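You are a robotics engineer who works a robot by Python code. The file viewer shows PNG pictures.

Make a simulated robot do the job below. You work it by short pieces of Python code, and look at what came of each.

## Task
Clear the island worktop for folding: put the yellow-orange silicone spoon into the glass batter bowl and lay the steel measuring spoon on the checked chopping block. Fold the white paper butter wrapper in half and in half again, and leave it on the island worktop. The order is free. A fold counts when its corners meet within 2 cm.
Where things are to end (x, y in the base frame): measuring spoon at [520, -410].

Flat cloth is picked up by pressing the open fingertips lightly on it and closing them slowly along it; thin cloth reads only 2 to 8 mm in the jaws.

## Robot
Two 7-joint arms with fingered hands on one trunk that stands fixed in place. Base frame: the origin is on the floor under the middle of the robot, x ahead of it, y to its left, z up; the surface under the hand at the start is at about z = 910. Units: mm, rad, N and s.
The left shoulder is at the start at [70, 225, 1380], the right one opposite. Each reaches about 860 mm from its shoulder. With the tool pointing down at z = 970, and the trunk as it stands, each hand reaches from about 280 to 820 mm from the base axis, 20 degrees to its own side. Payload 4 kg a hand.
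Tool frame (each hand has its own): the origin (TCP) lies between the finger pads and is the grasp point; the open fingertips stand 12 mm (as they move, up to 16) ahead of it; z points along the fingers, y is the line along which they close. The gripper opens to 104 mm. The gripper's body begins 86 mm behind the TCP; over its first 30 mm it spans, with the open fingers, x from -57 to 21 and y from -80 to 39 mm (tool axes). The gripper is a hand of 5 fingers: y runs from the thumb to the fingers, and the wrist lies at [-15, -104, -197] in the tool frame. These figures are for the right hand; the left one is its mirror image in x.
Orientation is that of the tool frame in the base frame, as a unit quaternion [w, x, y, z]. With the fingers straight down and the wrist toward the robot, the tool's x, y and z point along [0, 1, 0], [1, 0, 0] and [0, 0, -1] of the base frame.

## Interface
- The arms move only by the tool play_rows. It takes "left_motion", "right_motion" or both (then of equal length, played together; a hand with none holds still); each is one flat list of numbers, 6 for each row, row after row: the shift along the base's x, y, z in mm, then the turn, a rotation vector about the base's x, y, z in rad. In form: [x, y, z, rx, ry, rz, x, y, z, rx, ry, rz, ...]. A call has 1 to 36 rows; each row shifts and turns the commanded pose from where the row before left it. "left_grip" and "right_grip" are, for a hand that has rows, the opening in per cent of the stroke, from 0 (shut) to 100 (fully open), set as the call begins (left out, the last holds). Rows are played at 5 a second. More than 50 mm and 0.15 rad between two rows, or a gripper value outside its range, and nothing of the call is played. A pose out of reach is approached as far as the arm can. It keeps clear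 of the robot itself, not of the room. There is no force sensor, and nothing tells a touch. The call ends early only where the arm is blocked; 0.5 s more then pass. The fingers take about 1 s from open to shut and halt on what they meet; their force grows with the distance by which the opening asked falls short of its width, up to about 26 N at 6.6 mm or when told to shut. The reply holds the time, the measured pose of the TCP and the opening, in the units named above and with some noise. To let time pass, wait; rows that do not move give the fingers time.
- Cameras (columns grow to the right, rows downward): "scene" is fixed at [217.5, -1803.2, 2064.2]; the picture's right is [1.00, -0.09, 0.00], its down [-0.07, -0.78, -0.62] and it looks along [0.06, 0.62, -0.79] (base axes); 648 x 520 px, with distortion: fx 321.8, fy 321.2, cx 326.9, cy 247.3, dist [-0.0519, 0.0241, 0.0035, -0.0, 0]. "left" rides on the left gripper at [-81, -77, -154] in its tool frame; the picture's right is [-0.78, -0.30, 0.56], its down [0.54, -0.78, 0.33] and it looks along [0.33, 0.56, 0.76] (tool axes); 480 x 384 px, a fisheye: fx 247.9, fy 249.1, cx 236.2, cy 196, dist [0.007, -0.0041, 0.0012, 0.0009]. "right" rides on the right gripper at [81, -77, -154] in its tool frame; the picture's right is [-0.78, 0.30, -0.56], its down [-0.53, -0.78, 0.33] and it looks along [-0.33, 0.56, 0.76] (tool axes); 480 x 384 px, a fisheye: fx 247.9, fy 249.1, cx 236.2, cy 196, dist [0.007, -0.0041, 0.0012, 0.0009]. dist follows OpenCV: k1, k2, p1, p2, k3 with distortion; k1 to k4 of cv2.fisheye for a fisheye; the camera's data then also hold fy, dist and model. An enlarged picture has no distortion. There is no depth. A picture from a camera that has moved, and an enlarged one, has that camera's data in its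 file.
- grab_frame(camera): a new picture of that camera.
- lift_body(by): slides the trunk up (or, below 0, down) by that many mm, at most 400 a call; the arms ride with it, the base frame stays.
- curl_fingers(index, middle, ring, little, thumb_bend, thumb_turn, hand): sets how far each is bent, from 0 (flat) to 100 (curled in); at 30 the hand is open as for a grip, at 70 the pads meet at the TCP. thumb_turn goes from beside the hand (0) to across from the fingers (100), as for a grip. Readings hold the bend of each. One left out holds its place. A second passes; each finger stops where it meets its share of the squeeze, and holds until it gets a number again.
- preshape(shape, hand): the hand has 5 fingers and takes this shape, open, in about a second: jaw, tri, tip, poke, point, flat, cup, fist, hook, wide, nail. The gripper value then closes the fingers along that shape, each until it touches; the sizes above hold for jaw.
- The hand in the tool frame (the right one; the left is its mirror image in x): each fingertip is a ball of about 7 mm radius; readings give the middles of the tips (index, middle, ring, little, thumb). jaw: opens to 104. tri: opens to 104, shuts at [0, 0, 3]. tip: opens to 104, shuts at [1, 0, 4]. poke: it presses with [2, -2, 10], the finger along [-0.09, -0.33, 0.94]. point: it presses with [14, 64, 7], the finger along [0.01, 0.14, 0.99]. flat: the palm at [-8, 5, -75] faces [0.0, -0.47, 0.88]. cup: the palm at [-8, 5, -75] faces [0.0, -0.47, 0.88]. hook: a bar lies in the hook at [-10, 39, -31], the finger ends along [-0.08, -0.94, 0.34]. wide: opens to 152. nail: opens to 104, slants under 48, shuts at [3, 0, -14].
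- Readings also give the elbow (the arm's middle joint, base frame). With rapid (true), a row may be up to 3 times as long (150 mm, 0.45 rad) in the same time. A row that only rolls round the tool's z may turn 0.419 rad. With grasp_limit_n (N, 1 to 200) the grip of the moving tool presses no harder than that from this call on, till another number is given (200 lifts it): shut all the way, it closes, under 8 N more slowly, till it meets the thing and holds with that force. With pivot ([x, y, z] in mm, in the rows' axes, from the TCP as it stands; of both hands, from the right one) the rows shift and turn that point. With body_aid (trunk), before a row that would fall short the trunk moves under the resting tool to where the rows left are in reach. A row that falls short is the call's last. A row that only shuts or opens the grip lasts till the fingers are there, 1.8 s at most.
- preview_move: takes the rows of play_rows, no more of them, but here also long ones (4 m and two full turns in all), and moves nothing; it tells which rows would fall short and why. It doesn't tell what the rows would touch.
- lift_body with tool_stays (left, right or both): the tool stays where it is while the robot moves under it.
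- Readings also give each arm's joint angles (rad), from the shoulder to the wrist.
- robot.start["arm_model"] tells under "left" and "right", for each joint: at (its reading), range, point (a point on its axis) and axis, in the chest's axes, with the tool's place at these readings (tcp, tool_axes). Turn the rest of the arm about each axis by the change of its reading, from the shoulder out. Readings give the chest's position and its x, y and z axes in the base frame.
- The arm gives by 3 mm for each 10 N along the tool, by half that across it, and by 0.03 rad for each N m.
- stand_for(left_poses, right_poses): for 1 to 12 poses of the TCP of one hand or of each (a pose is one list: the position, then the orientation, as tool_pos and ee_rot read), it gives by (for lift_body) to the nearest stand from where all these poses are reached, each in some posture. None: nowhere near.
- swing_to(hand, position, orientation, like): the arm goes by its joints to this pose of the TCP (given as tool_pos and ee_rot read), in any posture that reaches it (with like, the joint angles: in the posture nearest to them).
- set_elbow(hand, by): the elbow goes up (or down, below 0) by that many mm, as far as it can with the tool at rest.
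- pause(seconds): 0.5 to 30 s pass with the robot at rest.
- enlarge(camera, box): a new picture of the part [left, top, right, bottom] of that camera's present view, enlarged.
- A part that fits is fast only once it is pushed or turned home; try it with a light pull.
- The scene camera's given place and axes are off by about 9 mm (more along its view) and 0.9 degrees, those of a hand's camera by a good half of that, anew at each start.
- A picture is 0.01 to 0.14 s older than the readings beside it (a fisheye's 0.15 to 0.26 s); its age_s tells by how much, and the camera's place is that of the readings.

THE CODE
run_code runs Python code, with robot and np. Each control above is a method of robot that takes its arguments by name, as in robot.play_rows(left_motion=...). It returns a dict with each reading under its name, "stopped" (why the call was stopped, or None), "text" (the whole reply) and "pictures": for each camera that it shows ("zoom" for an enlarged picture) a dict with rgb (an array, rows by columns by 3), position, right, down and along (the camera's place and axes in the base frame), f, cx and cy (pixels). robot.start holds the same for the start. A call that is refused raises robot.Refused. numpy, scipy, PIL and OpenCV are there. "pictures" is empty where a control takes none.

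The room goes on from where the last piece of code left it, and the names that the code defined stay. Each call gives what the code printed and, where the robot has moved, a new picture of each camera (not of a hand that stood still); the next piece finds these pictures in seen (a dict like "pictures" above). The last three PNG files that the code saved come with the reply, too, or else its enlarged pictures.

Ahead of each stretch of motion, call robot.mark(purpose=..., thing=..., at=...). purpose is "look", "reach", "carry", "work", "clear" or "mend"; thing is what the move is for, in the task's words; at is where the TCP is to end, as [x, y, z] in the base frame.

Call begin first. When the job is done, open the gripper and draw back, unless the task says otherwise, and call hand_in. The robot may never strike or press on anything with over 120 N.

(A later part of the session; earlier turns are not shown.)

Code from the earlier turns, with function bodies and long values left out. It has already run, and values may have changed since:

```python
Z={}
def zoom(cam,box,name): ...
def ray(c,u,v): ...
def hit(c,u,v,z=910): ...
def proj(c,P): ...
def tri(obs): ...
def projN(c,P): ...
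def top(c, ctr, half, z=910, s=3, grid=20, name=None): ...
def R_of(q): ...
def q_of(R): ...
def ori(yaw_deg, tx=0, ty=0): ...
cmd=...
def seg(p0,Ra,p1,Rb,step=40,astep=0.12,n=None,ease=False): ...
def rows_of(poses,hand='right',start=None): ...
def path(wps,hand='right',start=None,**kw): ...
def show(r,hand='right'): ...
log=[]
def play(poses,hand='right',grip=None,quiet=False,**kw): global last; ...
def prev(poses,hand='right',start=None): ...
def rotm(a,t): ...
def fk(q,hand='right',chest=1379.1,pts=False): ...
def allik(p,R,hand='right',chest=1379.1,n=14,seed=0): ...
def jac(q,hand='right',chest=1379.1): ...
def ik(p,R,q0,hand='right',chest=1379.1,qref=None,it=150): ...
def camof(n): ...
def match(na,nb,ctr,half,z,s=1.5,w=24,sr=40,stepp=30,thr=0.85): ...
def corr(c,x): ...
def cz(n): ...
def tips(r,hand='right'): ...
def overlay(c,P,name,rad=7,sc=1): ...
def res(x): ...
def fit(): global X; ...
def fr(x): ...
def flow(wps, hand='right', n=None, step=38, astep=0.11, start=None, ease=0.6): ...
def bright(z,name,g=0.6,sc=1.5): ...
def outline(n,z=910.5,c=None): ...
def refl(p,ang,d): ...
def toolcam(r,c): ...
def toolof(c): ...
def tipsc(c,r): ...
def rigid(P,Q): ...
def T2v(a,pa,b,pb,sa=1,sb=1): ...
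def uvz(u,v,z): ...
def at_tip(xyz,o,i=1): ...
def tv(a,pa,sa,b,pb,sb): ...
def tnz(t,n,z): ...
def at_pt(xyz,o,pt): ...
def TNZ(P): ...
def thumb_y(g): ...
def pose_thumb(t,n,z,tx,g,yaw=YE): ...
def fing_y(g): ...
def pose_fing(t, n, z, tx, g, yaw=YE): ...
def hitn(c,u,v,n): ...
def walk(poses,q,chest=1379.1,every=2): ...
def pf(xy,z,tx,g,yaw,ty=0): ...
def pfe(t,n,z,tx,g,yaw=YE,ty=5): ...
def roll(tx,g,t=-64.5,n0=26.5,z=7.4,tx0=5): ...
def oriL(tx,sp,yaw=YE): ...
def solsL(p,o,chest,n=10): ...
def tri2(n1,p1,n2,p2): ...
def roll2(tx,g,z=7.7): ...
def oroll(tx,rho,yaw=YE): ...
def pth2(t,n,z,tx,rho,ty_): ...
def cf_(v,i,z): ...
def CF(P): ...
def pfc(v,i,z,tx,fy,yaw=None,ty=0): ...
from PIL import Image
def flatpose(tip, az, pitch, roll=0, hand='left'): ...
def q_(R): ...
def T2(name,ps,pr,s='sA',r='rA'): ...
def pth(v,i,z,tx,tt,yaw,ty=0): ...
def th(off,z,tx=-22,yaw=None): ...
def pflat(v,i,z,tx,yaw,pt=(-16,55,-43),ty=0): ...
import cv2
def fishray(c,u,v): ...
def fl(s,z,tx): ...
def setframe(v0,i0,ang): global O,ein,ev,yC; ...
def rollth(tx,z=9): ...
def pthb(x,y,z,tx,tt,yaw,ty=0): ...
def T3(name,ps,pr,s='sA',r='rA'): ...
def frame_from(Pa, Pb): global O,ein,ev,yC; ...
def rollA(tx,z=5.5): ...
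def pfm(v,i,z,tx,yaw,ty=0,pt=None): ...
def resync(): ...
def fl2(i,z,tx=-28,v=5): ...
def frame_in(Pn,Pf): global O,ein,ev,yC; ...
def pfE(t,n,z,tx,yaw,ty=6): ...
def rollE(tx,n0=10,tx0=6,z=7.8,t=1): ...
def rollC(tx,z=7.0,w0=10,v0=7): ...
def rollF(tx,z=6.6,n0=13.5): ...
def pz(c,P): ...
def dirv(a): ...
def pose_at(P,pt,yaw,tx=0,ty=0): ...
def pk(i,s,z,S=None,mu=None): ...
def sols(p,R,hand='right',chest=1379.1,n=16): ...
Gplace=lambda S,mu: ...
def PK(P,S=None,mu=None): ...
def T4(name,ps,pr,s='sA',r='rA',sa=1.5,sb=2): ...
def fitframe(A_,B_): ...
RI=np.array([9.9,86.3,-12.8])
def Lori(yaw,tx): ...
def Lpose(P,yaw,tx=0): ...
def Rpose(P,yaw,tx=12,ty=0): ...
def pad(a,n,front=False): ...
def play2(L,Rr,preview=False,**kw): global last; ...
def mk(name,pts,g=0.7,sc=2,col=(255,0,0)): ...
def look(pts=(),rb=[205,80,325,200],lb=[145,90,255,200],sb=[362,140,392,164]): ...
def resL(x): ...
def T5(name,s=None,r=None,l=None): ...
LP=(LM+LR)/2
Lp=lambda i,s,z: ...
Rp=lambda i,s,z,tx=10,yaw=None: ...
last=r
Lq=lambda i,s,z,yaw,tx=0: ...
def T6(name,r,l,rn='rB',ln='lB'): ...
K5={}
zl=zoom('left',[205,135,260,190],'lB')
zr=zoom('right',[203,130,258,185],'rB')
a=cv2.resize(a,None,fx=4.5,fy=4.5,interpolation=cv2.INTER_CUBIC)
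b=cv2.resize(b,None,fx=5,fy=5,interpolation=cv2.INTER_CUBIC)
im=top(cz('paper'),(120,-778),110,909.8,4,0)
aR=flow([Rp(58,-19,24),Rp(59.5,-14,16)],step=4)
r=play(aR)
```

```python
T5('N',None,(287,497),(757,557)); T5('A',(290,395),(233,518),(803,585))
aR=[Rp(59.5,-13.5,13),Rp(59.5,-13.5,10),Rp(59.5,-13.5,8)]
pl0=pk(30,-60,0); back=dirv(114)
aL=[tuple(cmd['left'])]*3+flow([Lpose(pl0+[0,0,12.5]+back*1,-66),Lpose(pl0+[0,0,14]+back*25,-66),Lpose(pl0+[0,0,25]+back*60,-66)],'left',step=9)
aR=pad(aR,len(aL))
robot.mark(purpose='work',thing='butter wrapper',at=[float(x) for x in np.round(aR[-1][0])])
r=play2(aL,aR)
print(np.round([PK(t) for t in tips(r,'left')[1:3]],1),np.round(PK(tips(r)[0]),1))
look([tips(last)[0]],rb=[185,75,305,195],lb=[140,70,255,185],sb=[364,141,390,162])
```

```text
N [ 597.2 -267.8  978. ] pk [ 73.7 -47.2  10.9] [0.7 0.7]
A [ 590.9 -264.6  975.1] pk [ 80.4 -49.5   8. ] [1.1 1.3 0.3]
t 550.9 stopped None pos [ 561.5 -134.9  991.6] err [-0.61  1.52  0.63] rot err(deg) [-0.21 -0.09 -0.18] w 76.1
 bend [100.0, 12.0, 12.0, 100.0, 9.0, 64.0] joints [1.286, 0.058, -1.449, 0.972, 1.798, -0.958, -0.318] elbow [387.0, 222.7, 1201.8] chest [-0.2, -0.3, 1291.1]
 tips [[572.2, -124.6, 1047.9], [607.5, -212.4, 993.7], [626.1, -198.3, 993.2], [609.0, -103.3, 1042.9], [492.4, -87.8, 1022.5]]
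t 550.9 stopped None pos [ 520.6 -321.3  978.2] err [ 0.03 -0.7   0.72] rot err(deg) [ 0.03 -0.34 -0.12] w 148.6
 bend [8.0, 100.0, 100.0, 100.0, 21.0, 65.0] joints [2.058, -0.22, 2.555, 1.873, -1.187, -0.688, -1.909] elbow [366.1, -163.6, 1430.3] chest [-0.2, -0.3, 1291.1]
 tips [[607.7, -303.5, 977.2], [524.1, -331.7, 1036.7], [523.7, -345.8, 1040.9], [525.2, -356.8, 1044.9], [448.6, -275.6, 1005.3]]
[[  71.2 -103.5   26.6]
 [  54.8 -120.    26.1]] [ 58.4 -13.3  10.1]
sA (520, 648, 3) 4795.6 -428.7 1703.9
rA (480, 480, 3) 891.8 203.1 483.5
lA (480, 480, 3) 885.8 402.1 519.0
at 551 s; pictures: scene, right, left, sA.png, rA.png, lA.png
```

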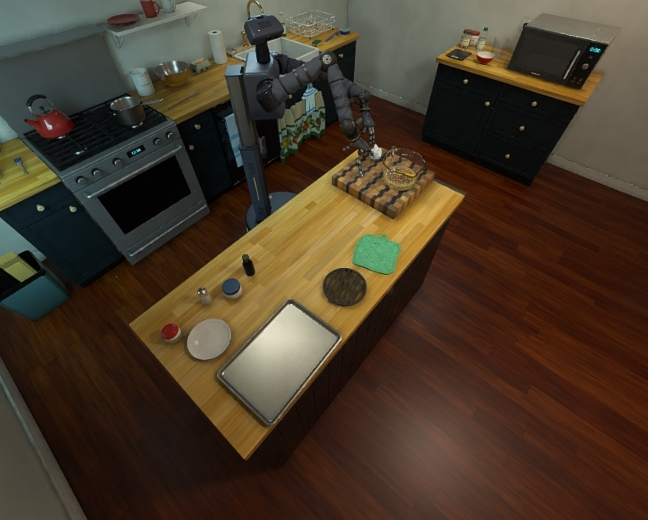

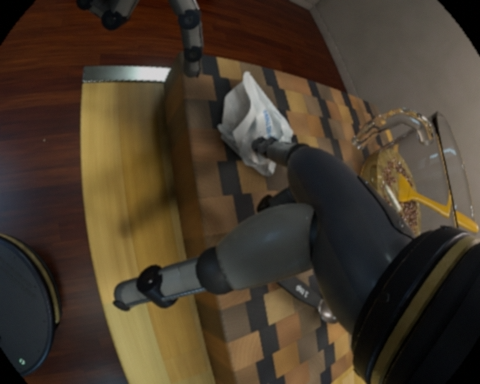

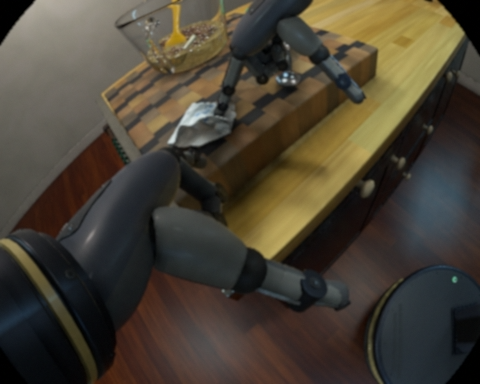

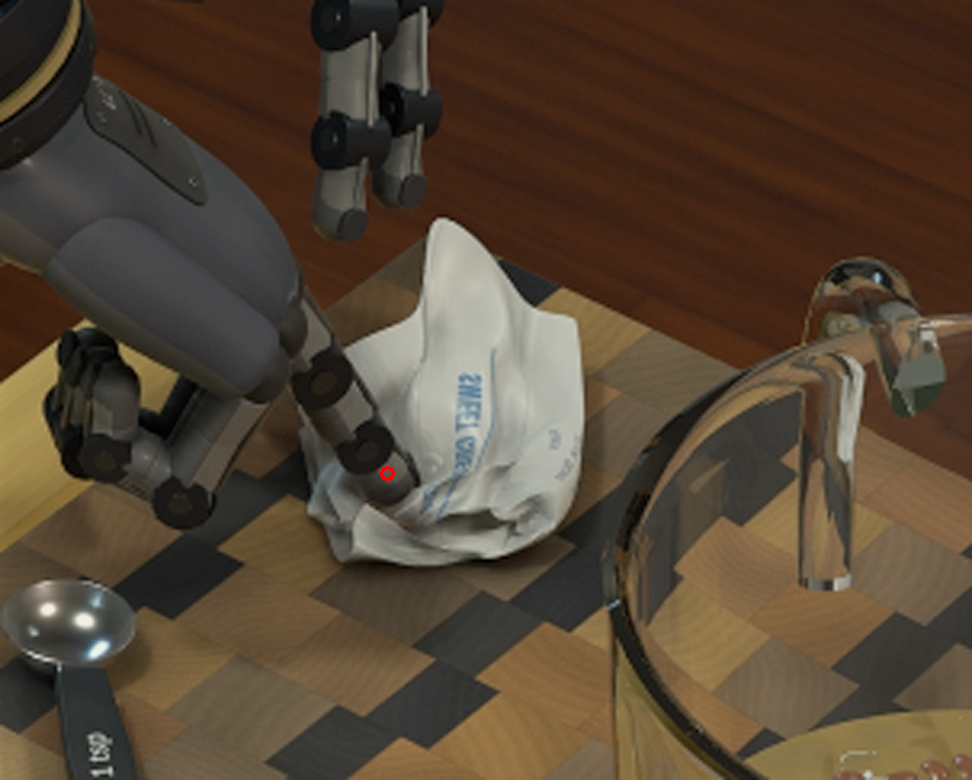

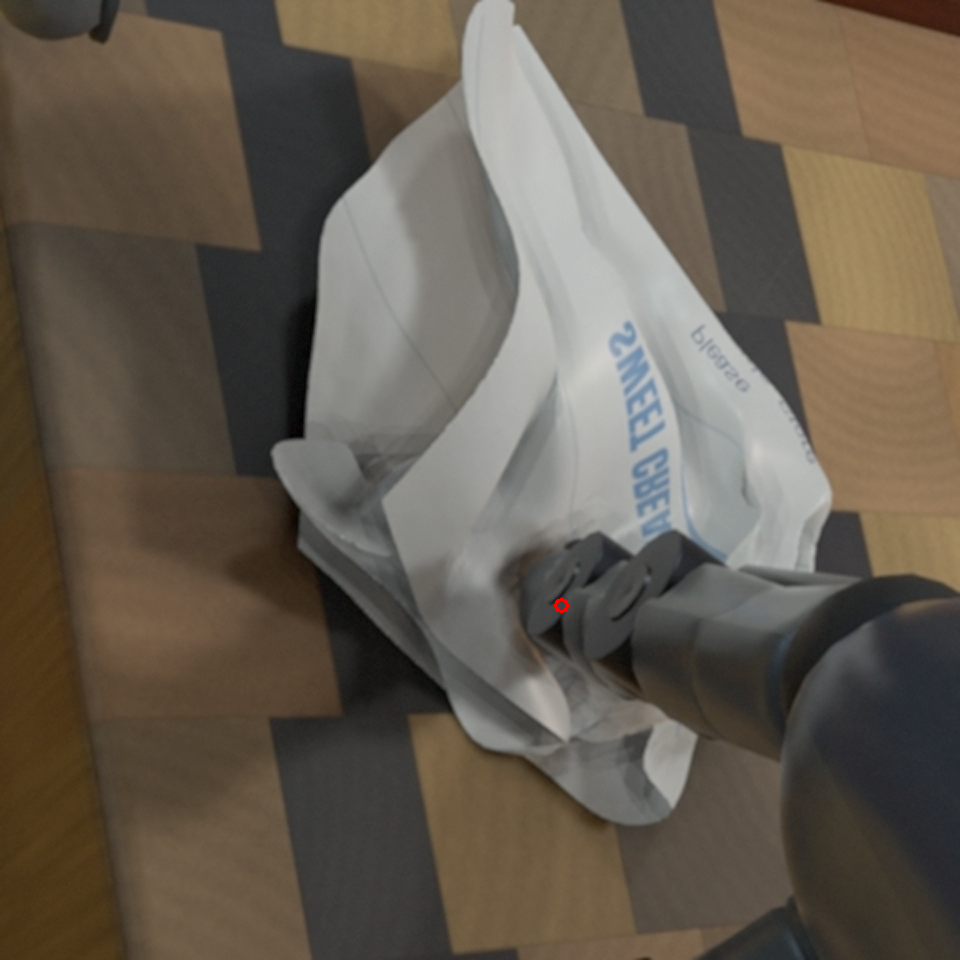

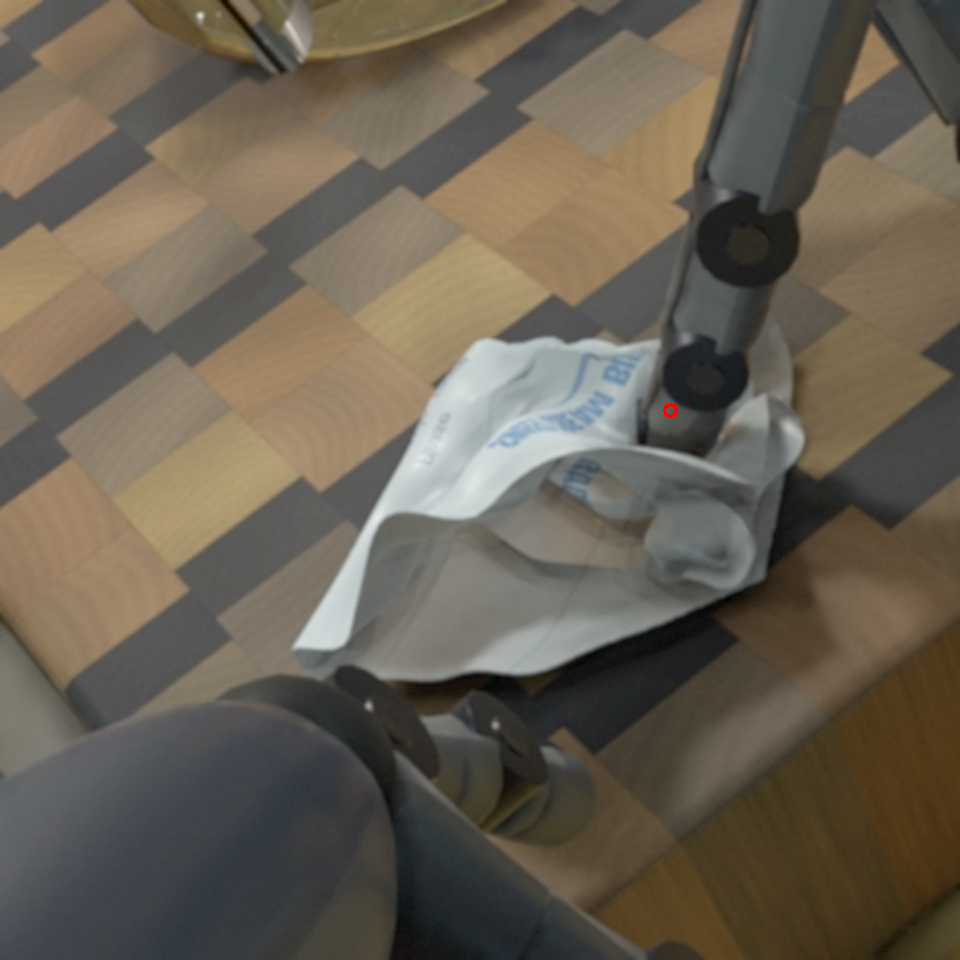

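```python
K6={}
K6['N']=T5('N',None,(384,498),(755,488)); K6['I']=T5('I',None,(298,545),(765,580)); K6['A']=T5('A',None,(273,455),(735,588))
K6['L']=T5('L',(440,218),(495,-5),(393,513)); K6['M']=T5('M',(420,315),(520,275),(555,455)); K6['spw']=T5('spine wing',(578,320),(520,28),(295,650)); K6['spr']=T5('spine root',(570,520),(830,497),(478,341))
K6['apex']=T5('apex',(343,560),(670,815),None); K6['rc']=T5('rc',(327,530),(568,740),(770,395)); K6['J']=T5('J',None,(325,215),(530,675))
for k,P in K6.items(): print(k,np.round(P[:2]),np.round(TNZ(P)[:2]))
print(last['trunk travel left (down, up)'] if 'trunk travel left (down, up)' in last else '')
```

```text
N [ 589.5 -274.8  987.1] pk [ 80.4 -39.2  20. ] [3.1 3.1]
I [ 592.1 -272.9  968.3] pk [ 78.1 -41.4   1.2] [1.7 1.7]
A [ 593.3 -263.6  976.7] pk [ 78.2 -50.8   9.6] [1.6 1.6]
L [ 628.4 -249.6 1013.8] pk [ 45.4 -69.6  46.7] [1.9 2.4 1.6]
M [ 617.2 -271.9 1000.2] pk [ 53.4 -45.9  33.1] [1.8 1.4 3.2]
spine wing [ 664.1 -254.9  984.6] pk [  9.3 -69.3  17.5] [0.3 2.1 2.3]
spine root [ 648.9 -327.8  979.4] pk [14.2  5.  12.3] [1.  2.7 1.9]
apex [ 593.7 -331.4  974.7] pk [68.3 16.3  7.6] [2.4 2.4]
rc [ 593.7 -314.1  970.5] pk [70.8 -0.9  3.4] [2.6 3.4 1.6]
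J [ 625.9 -251.1  976.3] pk [ 47.7 -67.7   9.2] [1.8 1.8]
N [ 590. -275.] [500. 120.]
I [ 592. -273.] [503. 120.]
A [ 593. -264.] [511. 115.]
L [ 628. -250.] [545. 129.]
M [ 617. -272.] [522. 137.]
spw [ 664. -255.] [567. 158.]
spr [ 649. -328.] [505. 199.]
apex [ 594. -331.] [463. 163.]
rc [ 594. -314.] [475. 151.]
J [ 626. -251.] [543. 129.]
[-785.0, 155.0]
at 551 s; pictures: none, as the robot has not moved
```

```python
robot.mark(purpose='work',thing='butter wrapper',at=[590.,-235.,975.])
r=robot.preshape(shape='flat',hand='left'); last=r; log.append(r)
r=robot.lift_body(by=-110,tool_stays='both'); last=r; log.append(r); show(r,'left'); show(r,'right')
print(r['left_fingertips'],r['left_bend']); print(np.round(PK(tips(r)[0]),1))
look([tips(last)[0]],rb=[185,65,305,185],lb=[140,70,255,185],sb=[364,141,390,162])
```

```text
t 553.7 stopped None pos [ 561.7 -135.   992.1] err [-0.41  1.42  1.13] rot err(deg) [-0.1  -0.06 -0.2 ] w 0.0
 bend [0.0, 0.0, 0.0, 0.0, 71.0, 0.0] joints [1.457, 0.087, -1.426, 1.058, 1.859, -1.056, -0.192] elbow [398.1, 234.7, 1158.2] chest [-0.5, -0.5, 1191.4]
 tips [[596.6, -224.5, 1018.8], [619.5, -225.4, 1006.1], [636.7, -209.3, 1004.7], [650.2, -177.9, 1008.5], [564.1, -194.9, 1050.1]]
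t 553.7 stopped None pos [ 520.9 -321.1  978.7] err [ 0.33 -0.5   1.22] rot err(deg) [ 0.03 -0.34 -0.12] w 148.8
 bend [8.0, 100.0, 100.0, 100.0, 21.0, 65.0] joints [2.295, -0.281, 2.494, 1.923, -1.524, -0.737, -1.621] elbow [319.7, -144.1, 1388.6] chest [-0.5, -0.5, 1191.4]
 tips [[608.0, -303.3, 977.7], [524.4, -331.5, 1037.2], [524.0, -345.6, 1041.4], [525.5, -356.6, 1045.4], [448.9, -275.4, 1005.8]]
[[-12.8, 96.0, -23.6], [10.8, 106.1, -18.5], [32.2, 98.3, -24.6], [54.5, 75.0, -36.6], [-40.1, 55.9, -47.2]] [0.0, 0.0, 0.0, 0.0, 71.0, 0.0]
[ 58.1 -13.5  10.6]
sA (520, 648, 3) 4795.6 -428.7 1703.9
rA (480, 480, 3) 869.1 203.4 518.2
lA (480, 480, 3) 885.8 402.1 519.0
at 554 s; pictures: scene, left, sA.png, rA.png, lA.png
```

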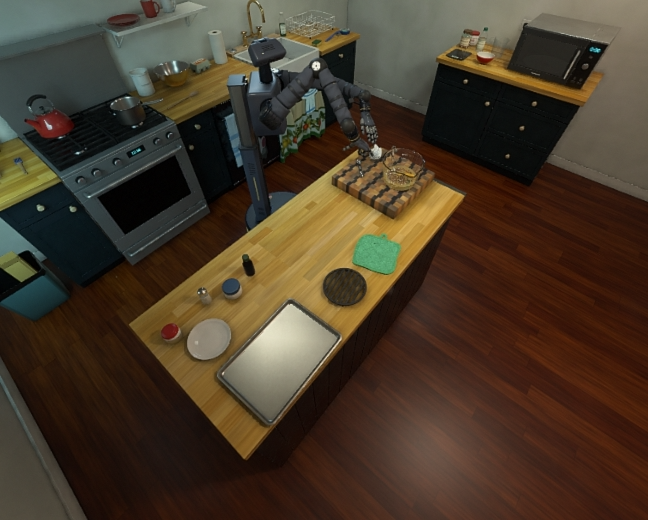

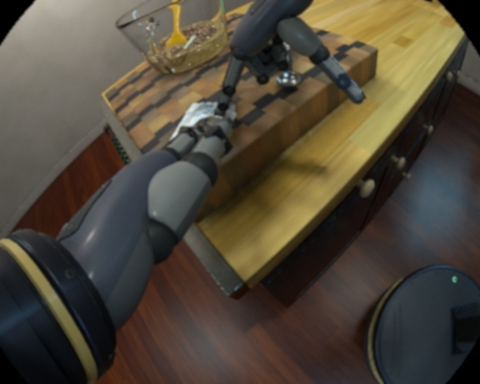

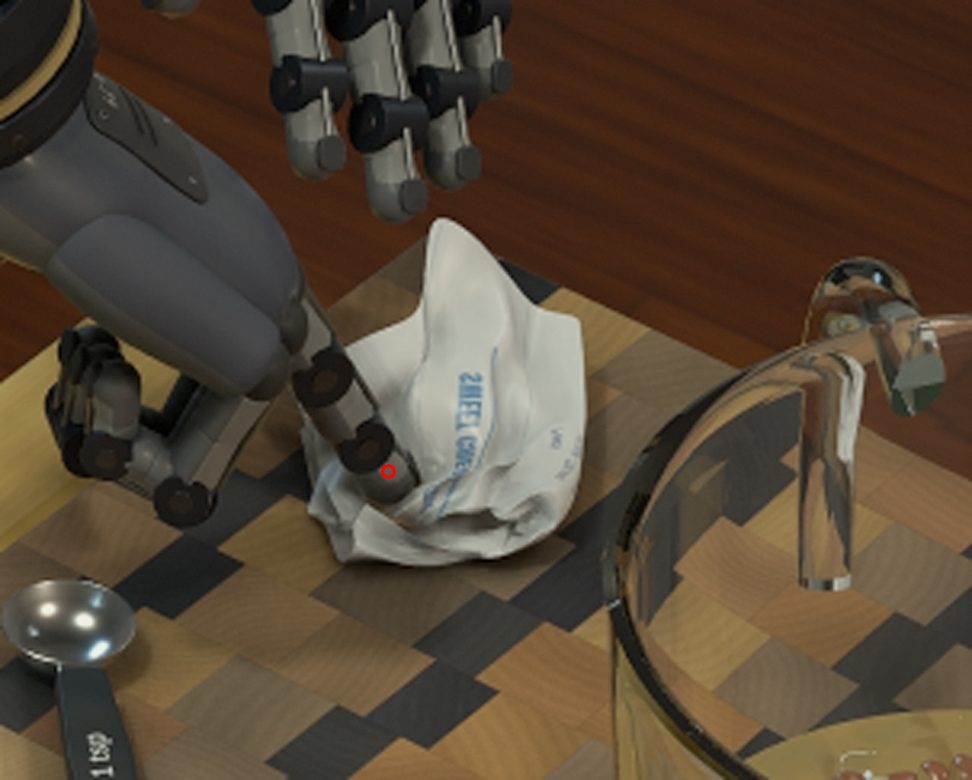

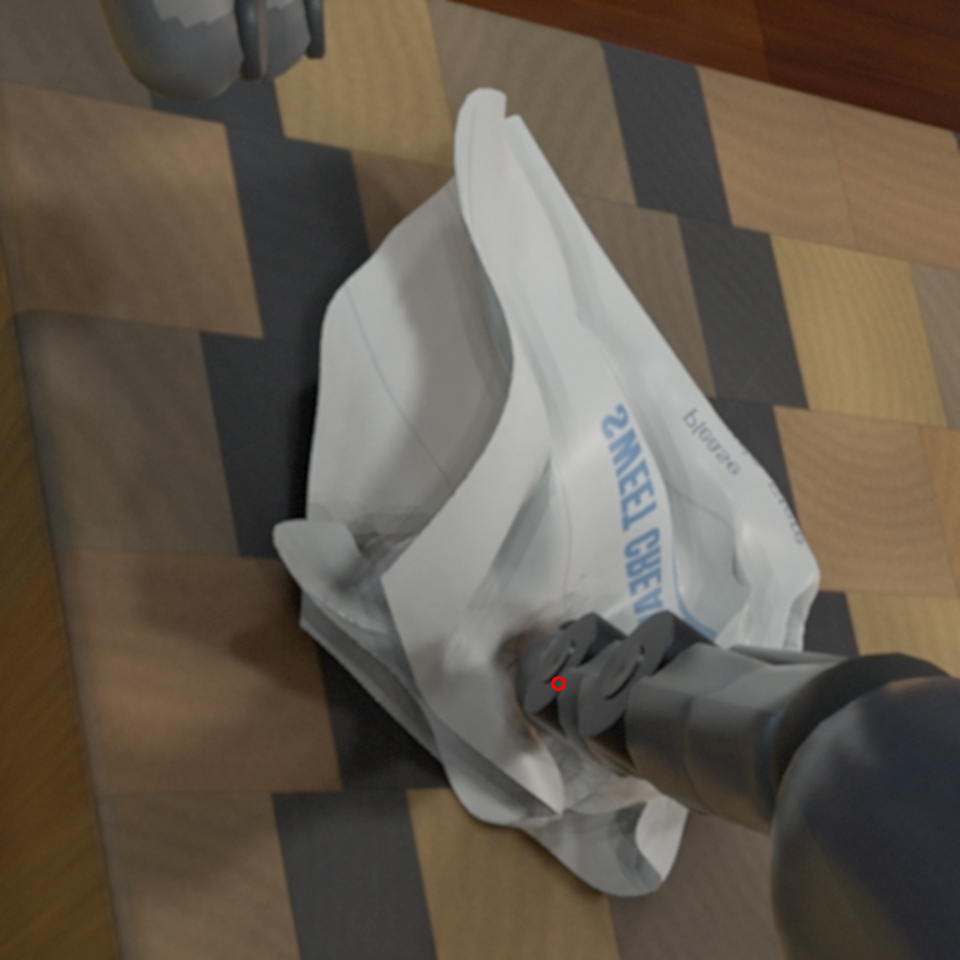

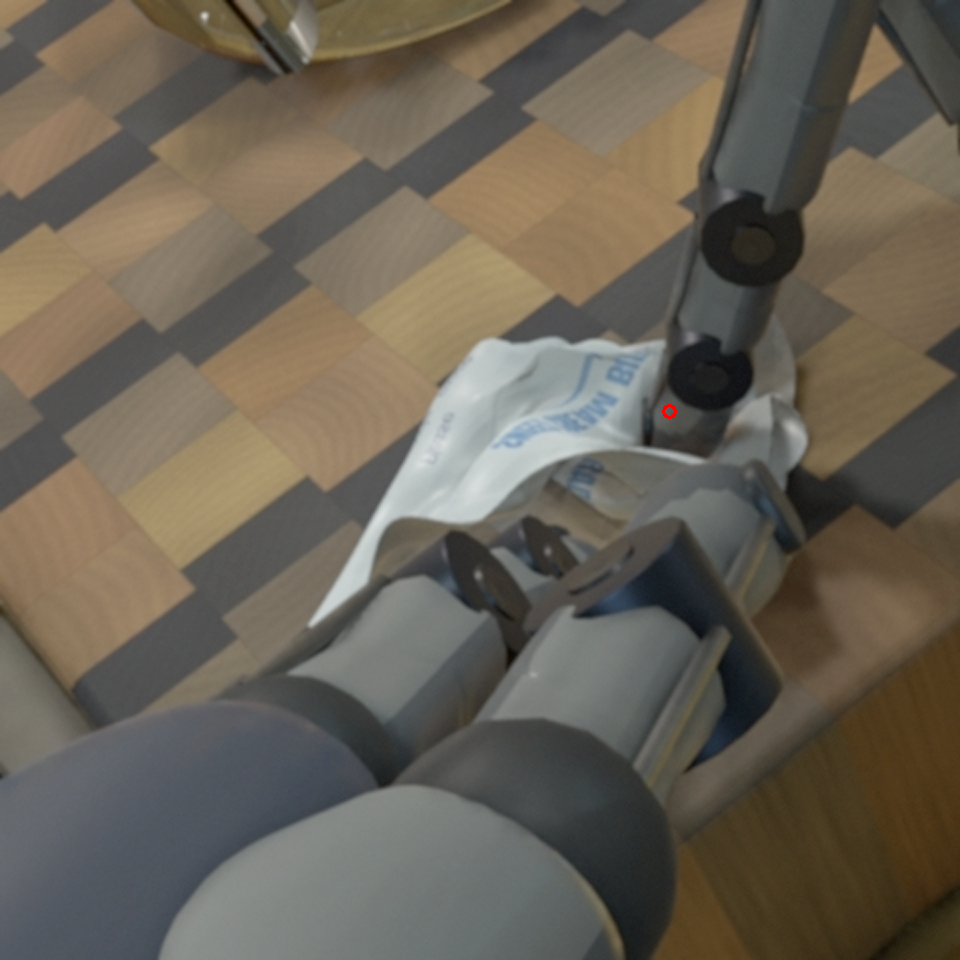

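```python
for c in ['left','right','scene']:
    r=robot.grab_frame(camera=c); z=r['pictures'][c]; Z['g'+c]=z
    Image.fromarray(cv2.resize(z['rgb'],None,fx=2,fy=2,interpolation=cv2.INTER_CUBIC)).save('g'+c+'.png')
print(LP,RI)
```

```text
[20.8 86.6 -8.6] [  9.9  86.3 -12.8]
at 554 s; pictures: gleft.png, gright.png, gscene.png
```

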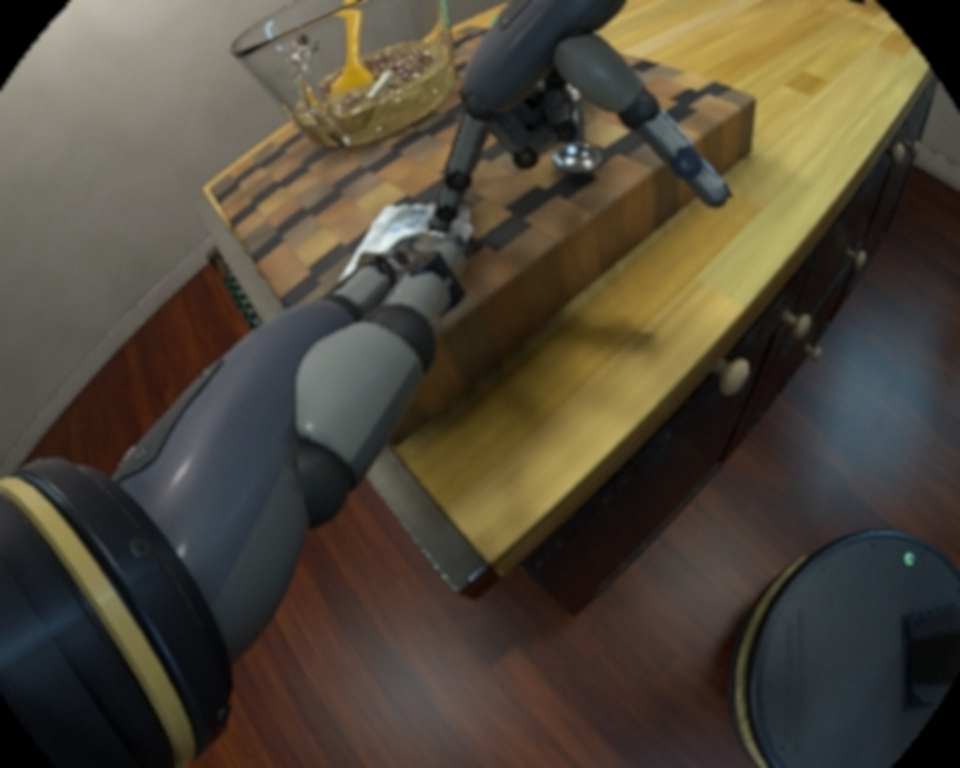

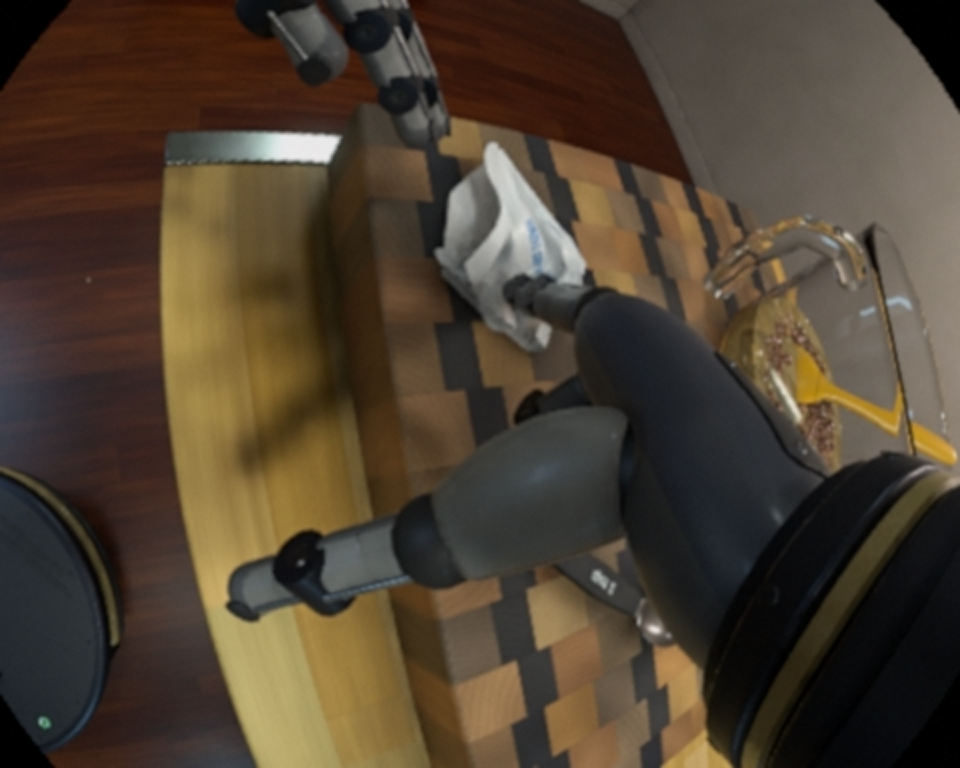

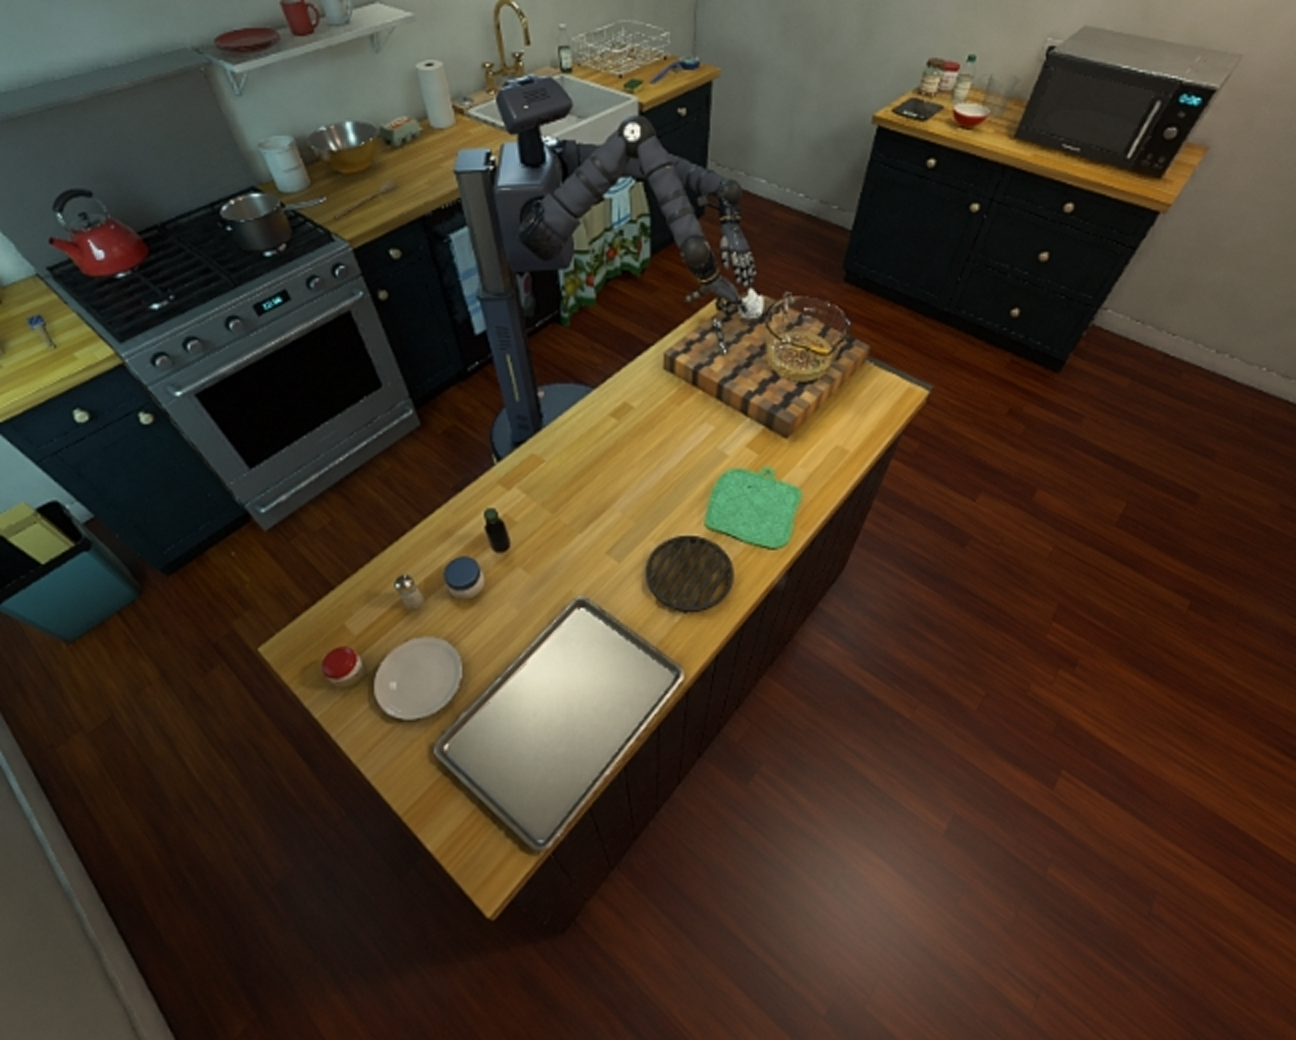

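```python
look([],rb=[195,60,315,190],lb=[160,85,255,165],sb=[364,141,390,162])
```

```text
sA (520, 648, 3) 4795.6 -428.7 1703.9
rA (480, 480, 3) 791.5 168.3 498.7
lA (480, 480, 3) 1138.5 387.3 592.4
at 554 s; pictures: sA.png, rA.png, lA.png
```

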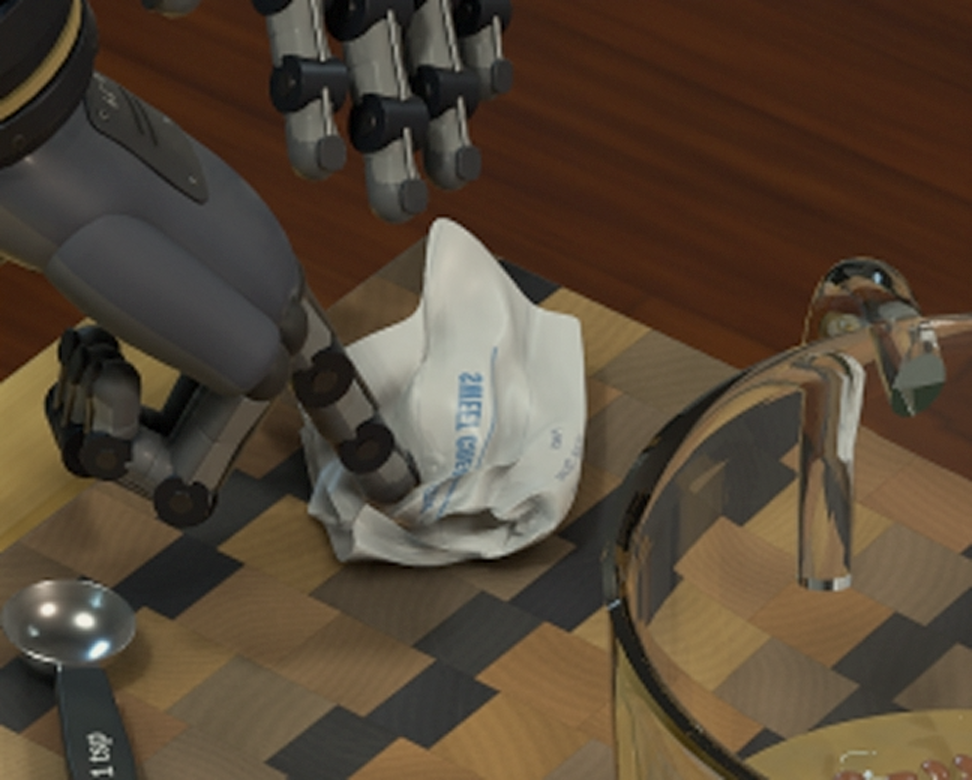

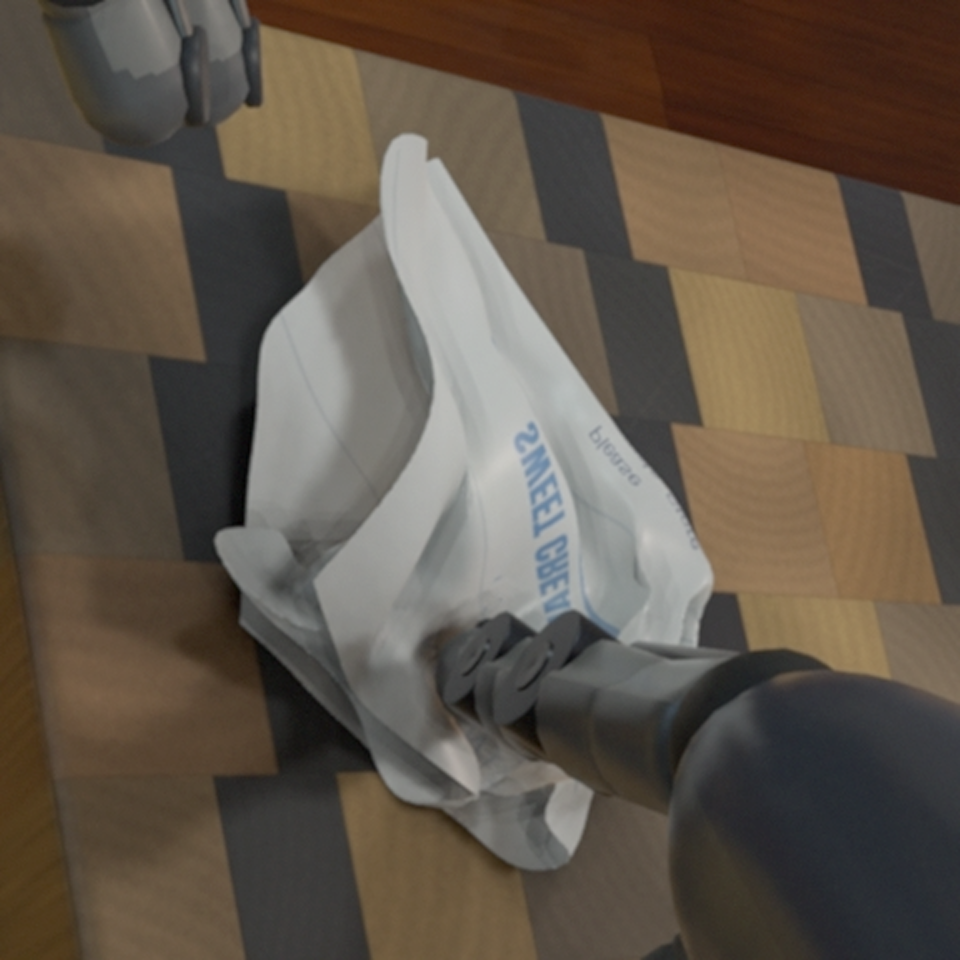

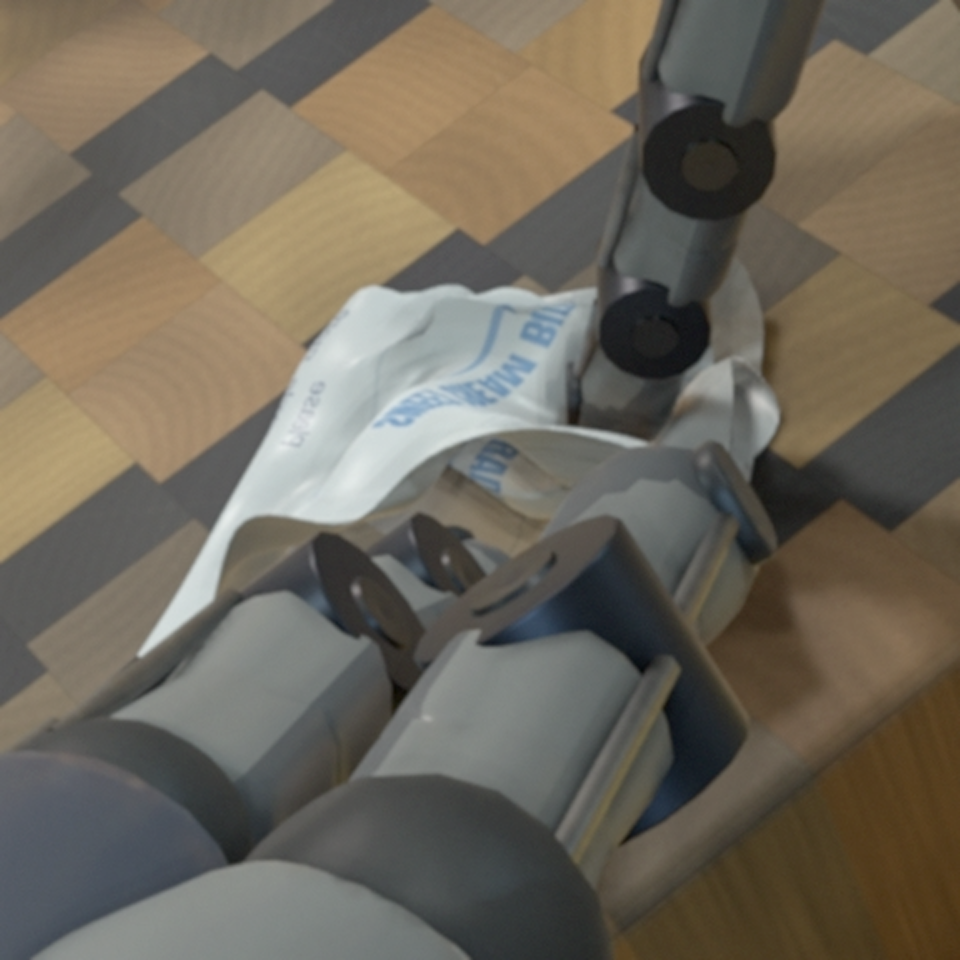

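```python
ZB=967.1
LFI=np.array([-12.8,96,-23.6]); PMl=np.array([16,20,-62.5])
def Lflat(x,y,z,yaw,tx=-28,ty=0):
    # index tip above (x,y); knuckle ref at height z over the block
    R=ori(yaw,tx,ty); p=np.array([x,y,0.])-R.apply(LFI); p[2]=ZB+z-R.apply(PMl)[2]; return (p,R)
FT=np.array(last['left_fingertips'])
for yaw in (-70,-72,-76,-80):
    print('yaw',yaw)
    w=[Lflat(625,-245,72,-68,-14,-10),Lflat(651,-350,62,yaw),Lflat(638,-335,34,yaw),Lflat(636,-333,5,yaw)]
    print(np.round(w[-1][0]+w[-1][1].apply(FT)-[0,0,ZB],1).tolist())
    r=robot.preview_move(left_motion=rows_of(w,'left')); print(r['text'])
```

```text
yaw -70
[[636.0, -333.0, 6.3], [662.0, -335.6, 6.6], [678.8, -319.1, 8.3], [690.8, -286.8, 8.0], [594.4, -298.7, 8.3]]
every row is in reach
left fingertips at the last pose, as now bent (base frame): [[636.0, -332.0, 975.0], [661.0, -335.0, 975.0], [678.0, -319.0, 976.0], [690.0, -287.0, 977.0], [594.0, -298.0, 977.0]]
yaw -72
[[636.0, -333.0, 6.3], [661.9, -336.5, 6.6], [679.3, -320.6, 8.3], [692.4, -288.8, 8.0], [595.7, -297.2, 8.3]]
every row is in reach
left fingertips at the last pose, as now bent (base frame): [[636.0, -332.0, 975.0], [661.0, -336.0, 975.0], [679.0, -320.0, 976.0], [692.0, -288.0, 977.0], [596.0, -297.0, 977.0]]
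yaw -76
[[636.0, -333.0, 6.3], [661.6, -338.3, 6.6], [680.0, -323.6, 8.3], [695.3, -292.8, 8.0], [598.3, -294.5, 8.3]]
every row is in reach
left fingertips at the last pose, as now bent (base frame): [[637.0, -332.0, 975.0], [661.0, -338.0, 975.0], [680.0, -323.0, 976.0], [695.0, -292.0, 977.0], [598.0, -294.0, 977.0]]
yaw -80
[[636.0, -333.0, 6.3], [661.2, -340.0, 6.6], [680.6, -326.7, 8.3], [698.0, -297.0, 8.0], [601.0, -292.0, 8.3]]
left hand would fall short: row 2, 3, 4 (row 2: the arm is stretched; short by 20.0 mm and 0.052 rad; the last pose is in reach with the trunk moved by -50.0 mm; with body_aid the robot looks for a place from which the rows are in reach)
left fingertips at the last pose, as now bent (base frame): [[637.0, -332.0, 975.0], [660.0, -340.0, 975.0], [680.0, -327.0, 976.0], [697.0, -297.0, 977.0], [601.0, -292.0, 977.0]]
at 554 s; pictures: scene
```

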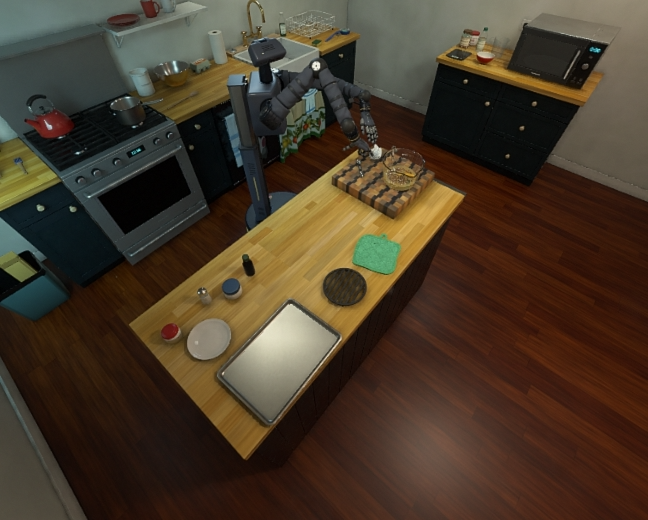

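```python
fin=Lflat(637,-329,5,-74)
robot.mark(purpose='work',thing='white paper butter wrapper',at=[float(v) for v in fin[0]])
r=robot.curl_fingers(thumb_bend=20,thumb_turn=0,hand='left'); last=r
print(r['left_bend'],r['left_fingertips'])
FT=np.array(r['left_fingertips'])
for w in (Lflat(625,-245,72,-68,-14,-10),Lflat(648,-342,62,-73),fin):
    print(np.round(w[0]+w[1].apply(FT)-[0,0,ZB],1).tolist())
print(np.round(tips(r,'right')-[0,0,ZB],1).tolist())
```

```text
[0.0, 0.0, 0.0, 0.0, 33.0, 2.0] [[-12.8, 96.0, -23.6], [10.8, 106.1, -18.5], [32.2, 98.3, -24.6], [54.5, 75.0, -36.6], [-101.9, 2.5, -65.8]]
[[625.0, -245.0, 58.1], [650.2, -247.8, 51.7], [667.7, -231.9, 52.0], [680.8, -200.2, 54.1], [511.3, -178.2, 90.8]]
[[648.0, -342.0, 63.3], [673.9, -345.9, 63.6], [691.5, -330.3, 65.3], [705.2, -298.8, 65.0], [532.9, -270.2, 56.7]]
[[637.0, -329.0, 6.3], [662.8, -333.4, 6.6], [680.7, -318.1, 8.3], [694.9, -286.8, 8.0], [523.1, -255.2, -0.3]]
[[608.0, -303.2, 10.3], [524.4, -331.4, 69.8], [524.0, -345.5, 74.0], [525.5, -356.5, 78.0], [448.9, -275.3, 38.4]]
at 555 s; pictures: scene, left
```

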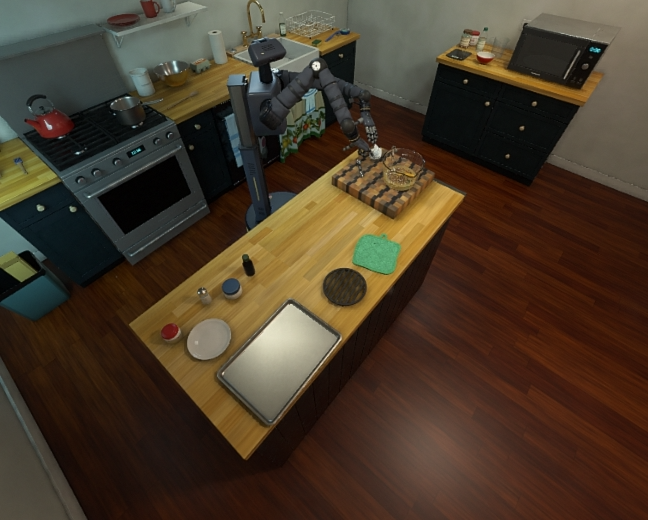

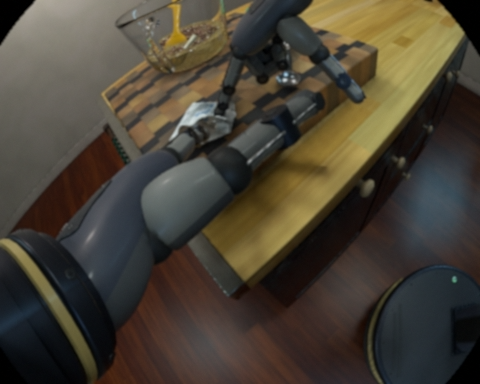

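```python
w=[Lflat(612,-240,74,-67,-8,-12),Lflat(634,-300,68,-71,-24,-3),Lflat(647,-341,62,-73)]
P_=flow(w,'left',step=30,astep=0.09)
for p,R in P_: print(np.round(p+R.apply(FT)-[0,0,ZB]).astype(int).tolist())
r=prev(P_,'left')
```

```text
[[600, -227, 51], [624, -228, 39], [641, -212, 38], [654, -181, 42], [496, -169, 116]]
[[605, -231, 51], [629, -232, 41], [646, -216, 40], [659, -185, 44], [498, -171, 110]]
[[610, -237, 52], [634, -239, 43], [652, -223, 43], [665, -191, 47], [500, -175, 102]]
[[616, -246, 55], [641, -248, 47], [658, -232, 48], [671, -201, 51], [503, -182, 95]]
[[622, -260, 58], [647, -263, 53], [665, -247, 54], [678, -215, 56], [507, -193, 87]]
[[627, -278, 62], [653, -281, 58], [671, -265, 59], [684, -233, 60], [512, -209, 80]]
[[633, -296, 64], [659, -299, 62], [676, -284, 64], [689, -252, 64], [517, -225, 72]]
[[638, -313, 64], [664, -317, 63], [682, -301, 65], [695, -270, 65], [523, -242, 65]]
[[644, -330, 64], [669, -333, 64], [687, -318, 65], [701, -286, 65], [528, -258, 60]]
[[647, -341, 63], [673, -345, 64], [690, -329, 65], [704, -298, 65], [532, -269, 57]]
every row is in reach
left fingertips at the last pose, as now bent (base frame): [[647.0, -340.0, 1032.0], [672.0, -345.0, 1032.0], [690.0, -329.0, 1033.0], [703.0, -297.0, 1034.0], [532.0, -268.0, 1025.0]]
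at 555 s; pictures: scene
```

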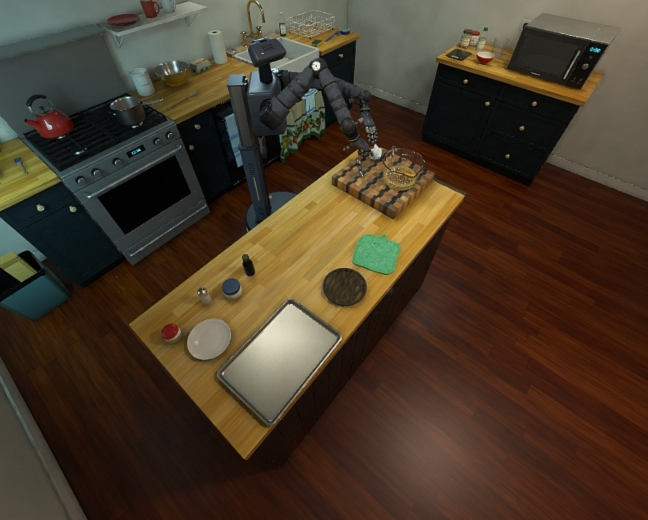

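```python
w=[Lflat(604,-230,96,-67,-8,-12),Lflat(628,-285,80,-71,-22,-3),Lflat(647,-341,62,-73)]
P_=flow(w,'left',step=30,astep=0.09)
for p,R in P_: print(np.round(p+R.apply(FT)-[0,0,ZB]).astype(int).tolist())
r=play(P_,'left')
print(np.round(tips(r,'left')-[0,0,ZB],1).tolist()); print(np.round(tips(r,'right')-[0,0,ZB],1).tolist())
look([],rb=[185,55,315,195],lb=[140,60,290,190],sb=[364,141,390,162])
```

```text
[[598, -226, 57], [621, -227, 45], [639, -211, 44], [652, -179, 48], [494, -168, 122]]
[[600, -227, 66], [624, -228, 55], [641, -212, 55], [654, -181, 59], [493, -167, 124]]
[[603, -229, 73], [628, -231, 65], [645, -215, 65], [658, -183, 69], [492, -167, 122]]
[[608, -236, 78], [633, -238, 71], [650, -222, 71], [663, -190, 75], [495, -171, 116]]
[[616, -252, 78], [641, -255, 72], [659, -239, 74], [672, -208, 76], [501, -185, 104]]
[[624, -273, 75], [650, -277, 72], [667, -261, 73], [681, -229, 75], [508, -204, 90]]
[[631, -293, 72], [657, -297, 71], [675, -281, 72], [688, -249, 73], [515, -222, 78]]
[[638, -312, 69], [664, -316, 68], [682, -301, 70], [695, -269, 70], [523, -241, 69]]
[[644, -329, 66], [669, -333, 65], [687, -318, 67], [701, -286, 67], [528, -258, 62]]
[[647, -341, 63], [673, -345, 64], [690, -329, 65], [704, -298, 65], [532, -269, 57]]
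t 557.5 stopped None pos [ 636.8 -267.1  966.3] err [-0.9  -0.31  1.77] rot err(deg) [0.13 0.15 0.15] w 159.6
 bend [0.0, 0.0, 0.0, 0.0, 22.0, 4.0] joints [1.309, -0.227, -1.356, 0.635, 1.976, -0.571, -0.881] elbow [378.6, 130.1, 1113.4] chest [-0.8, -0.8, 1191.4]
 tips [[646.5, -341.4, 1032.0], [672.4, -345.3, 1032.2], [689.9, -329.7, 1033.9], [703.5, -298.0, 1033.6], [513.5, -231.7, 1023.3]]
[[646.5, -341.4, 64.9], [672.4, -345.3, 65.1], [689.9, -329.7, 66.8], [703.5, -298.0, 66.5], [513.5, -231.7, 56.2]]
[[607.9, -303.2, 10.4], [524.3, -331.7, 69.8], [524.0, -345.8, 74.0], [525.5, -356.8, 77.9], [448.8, -275.7, 38.4]]
sA (520, 648, 3) 4795.6 -428.7 1703.9
rA (480, 480, 3) 732.5 190.2 482.8
lA (480, 480, 3) 683.6 312.2 467.8
at 557 s; pictures: scene, left, sA.png, rA.png, lA.png
```

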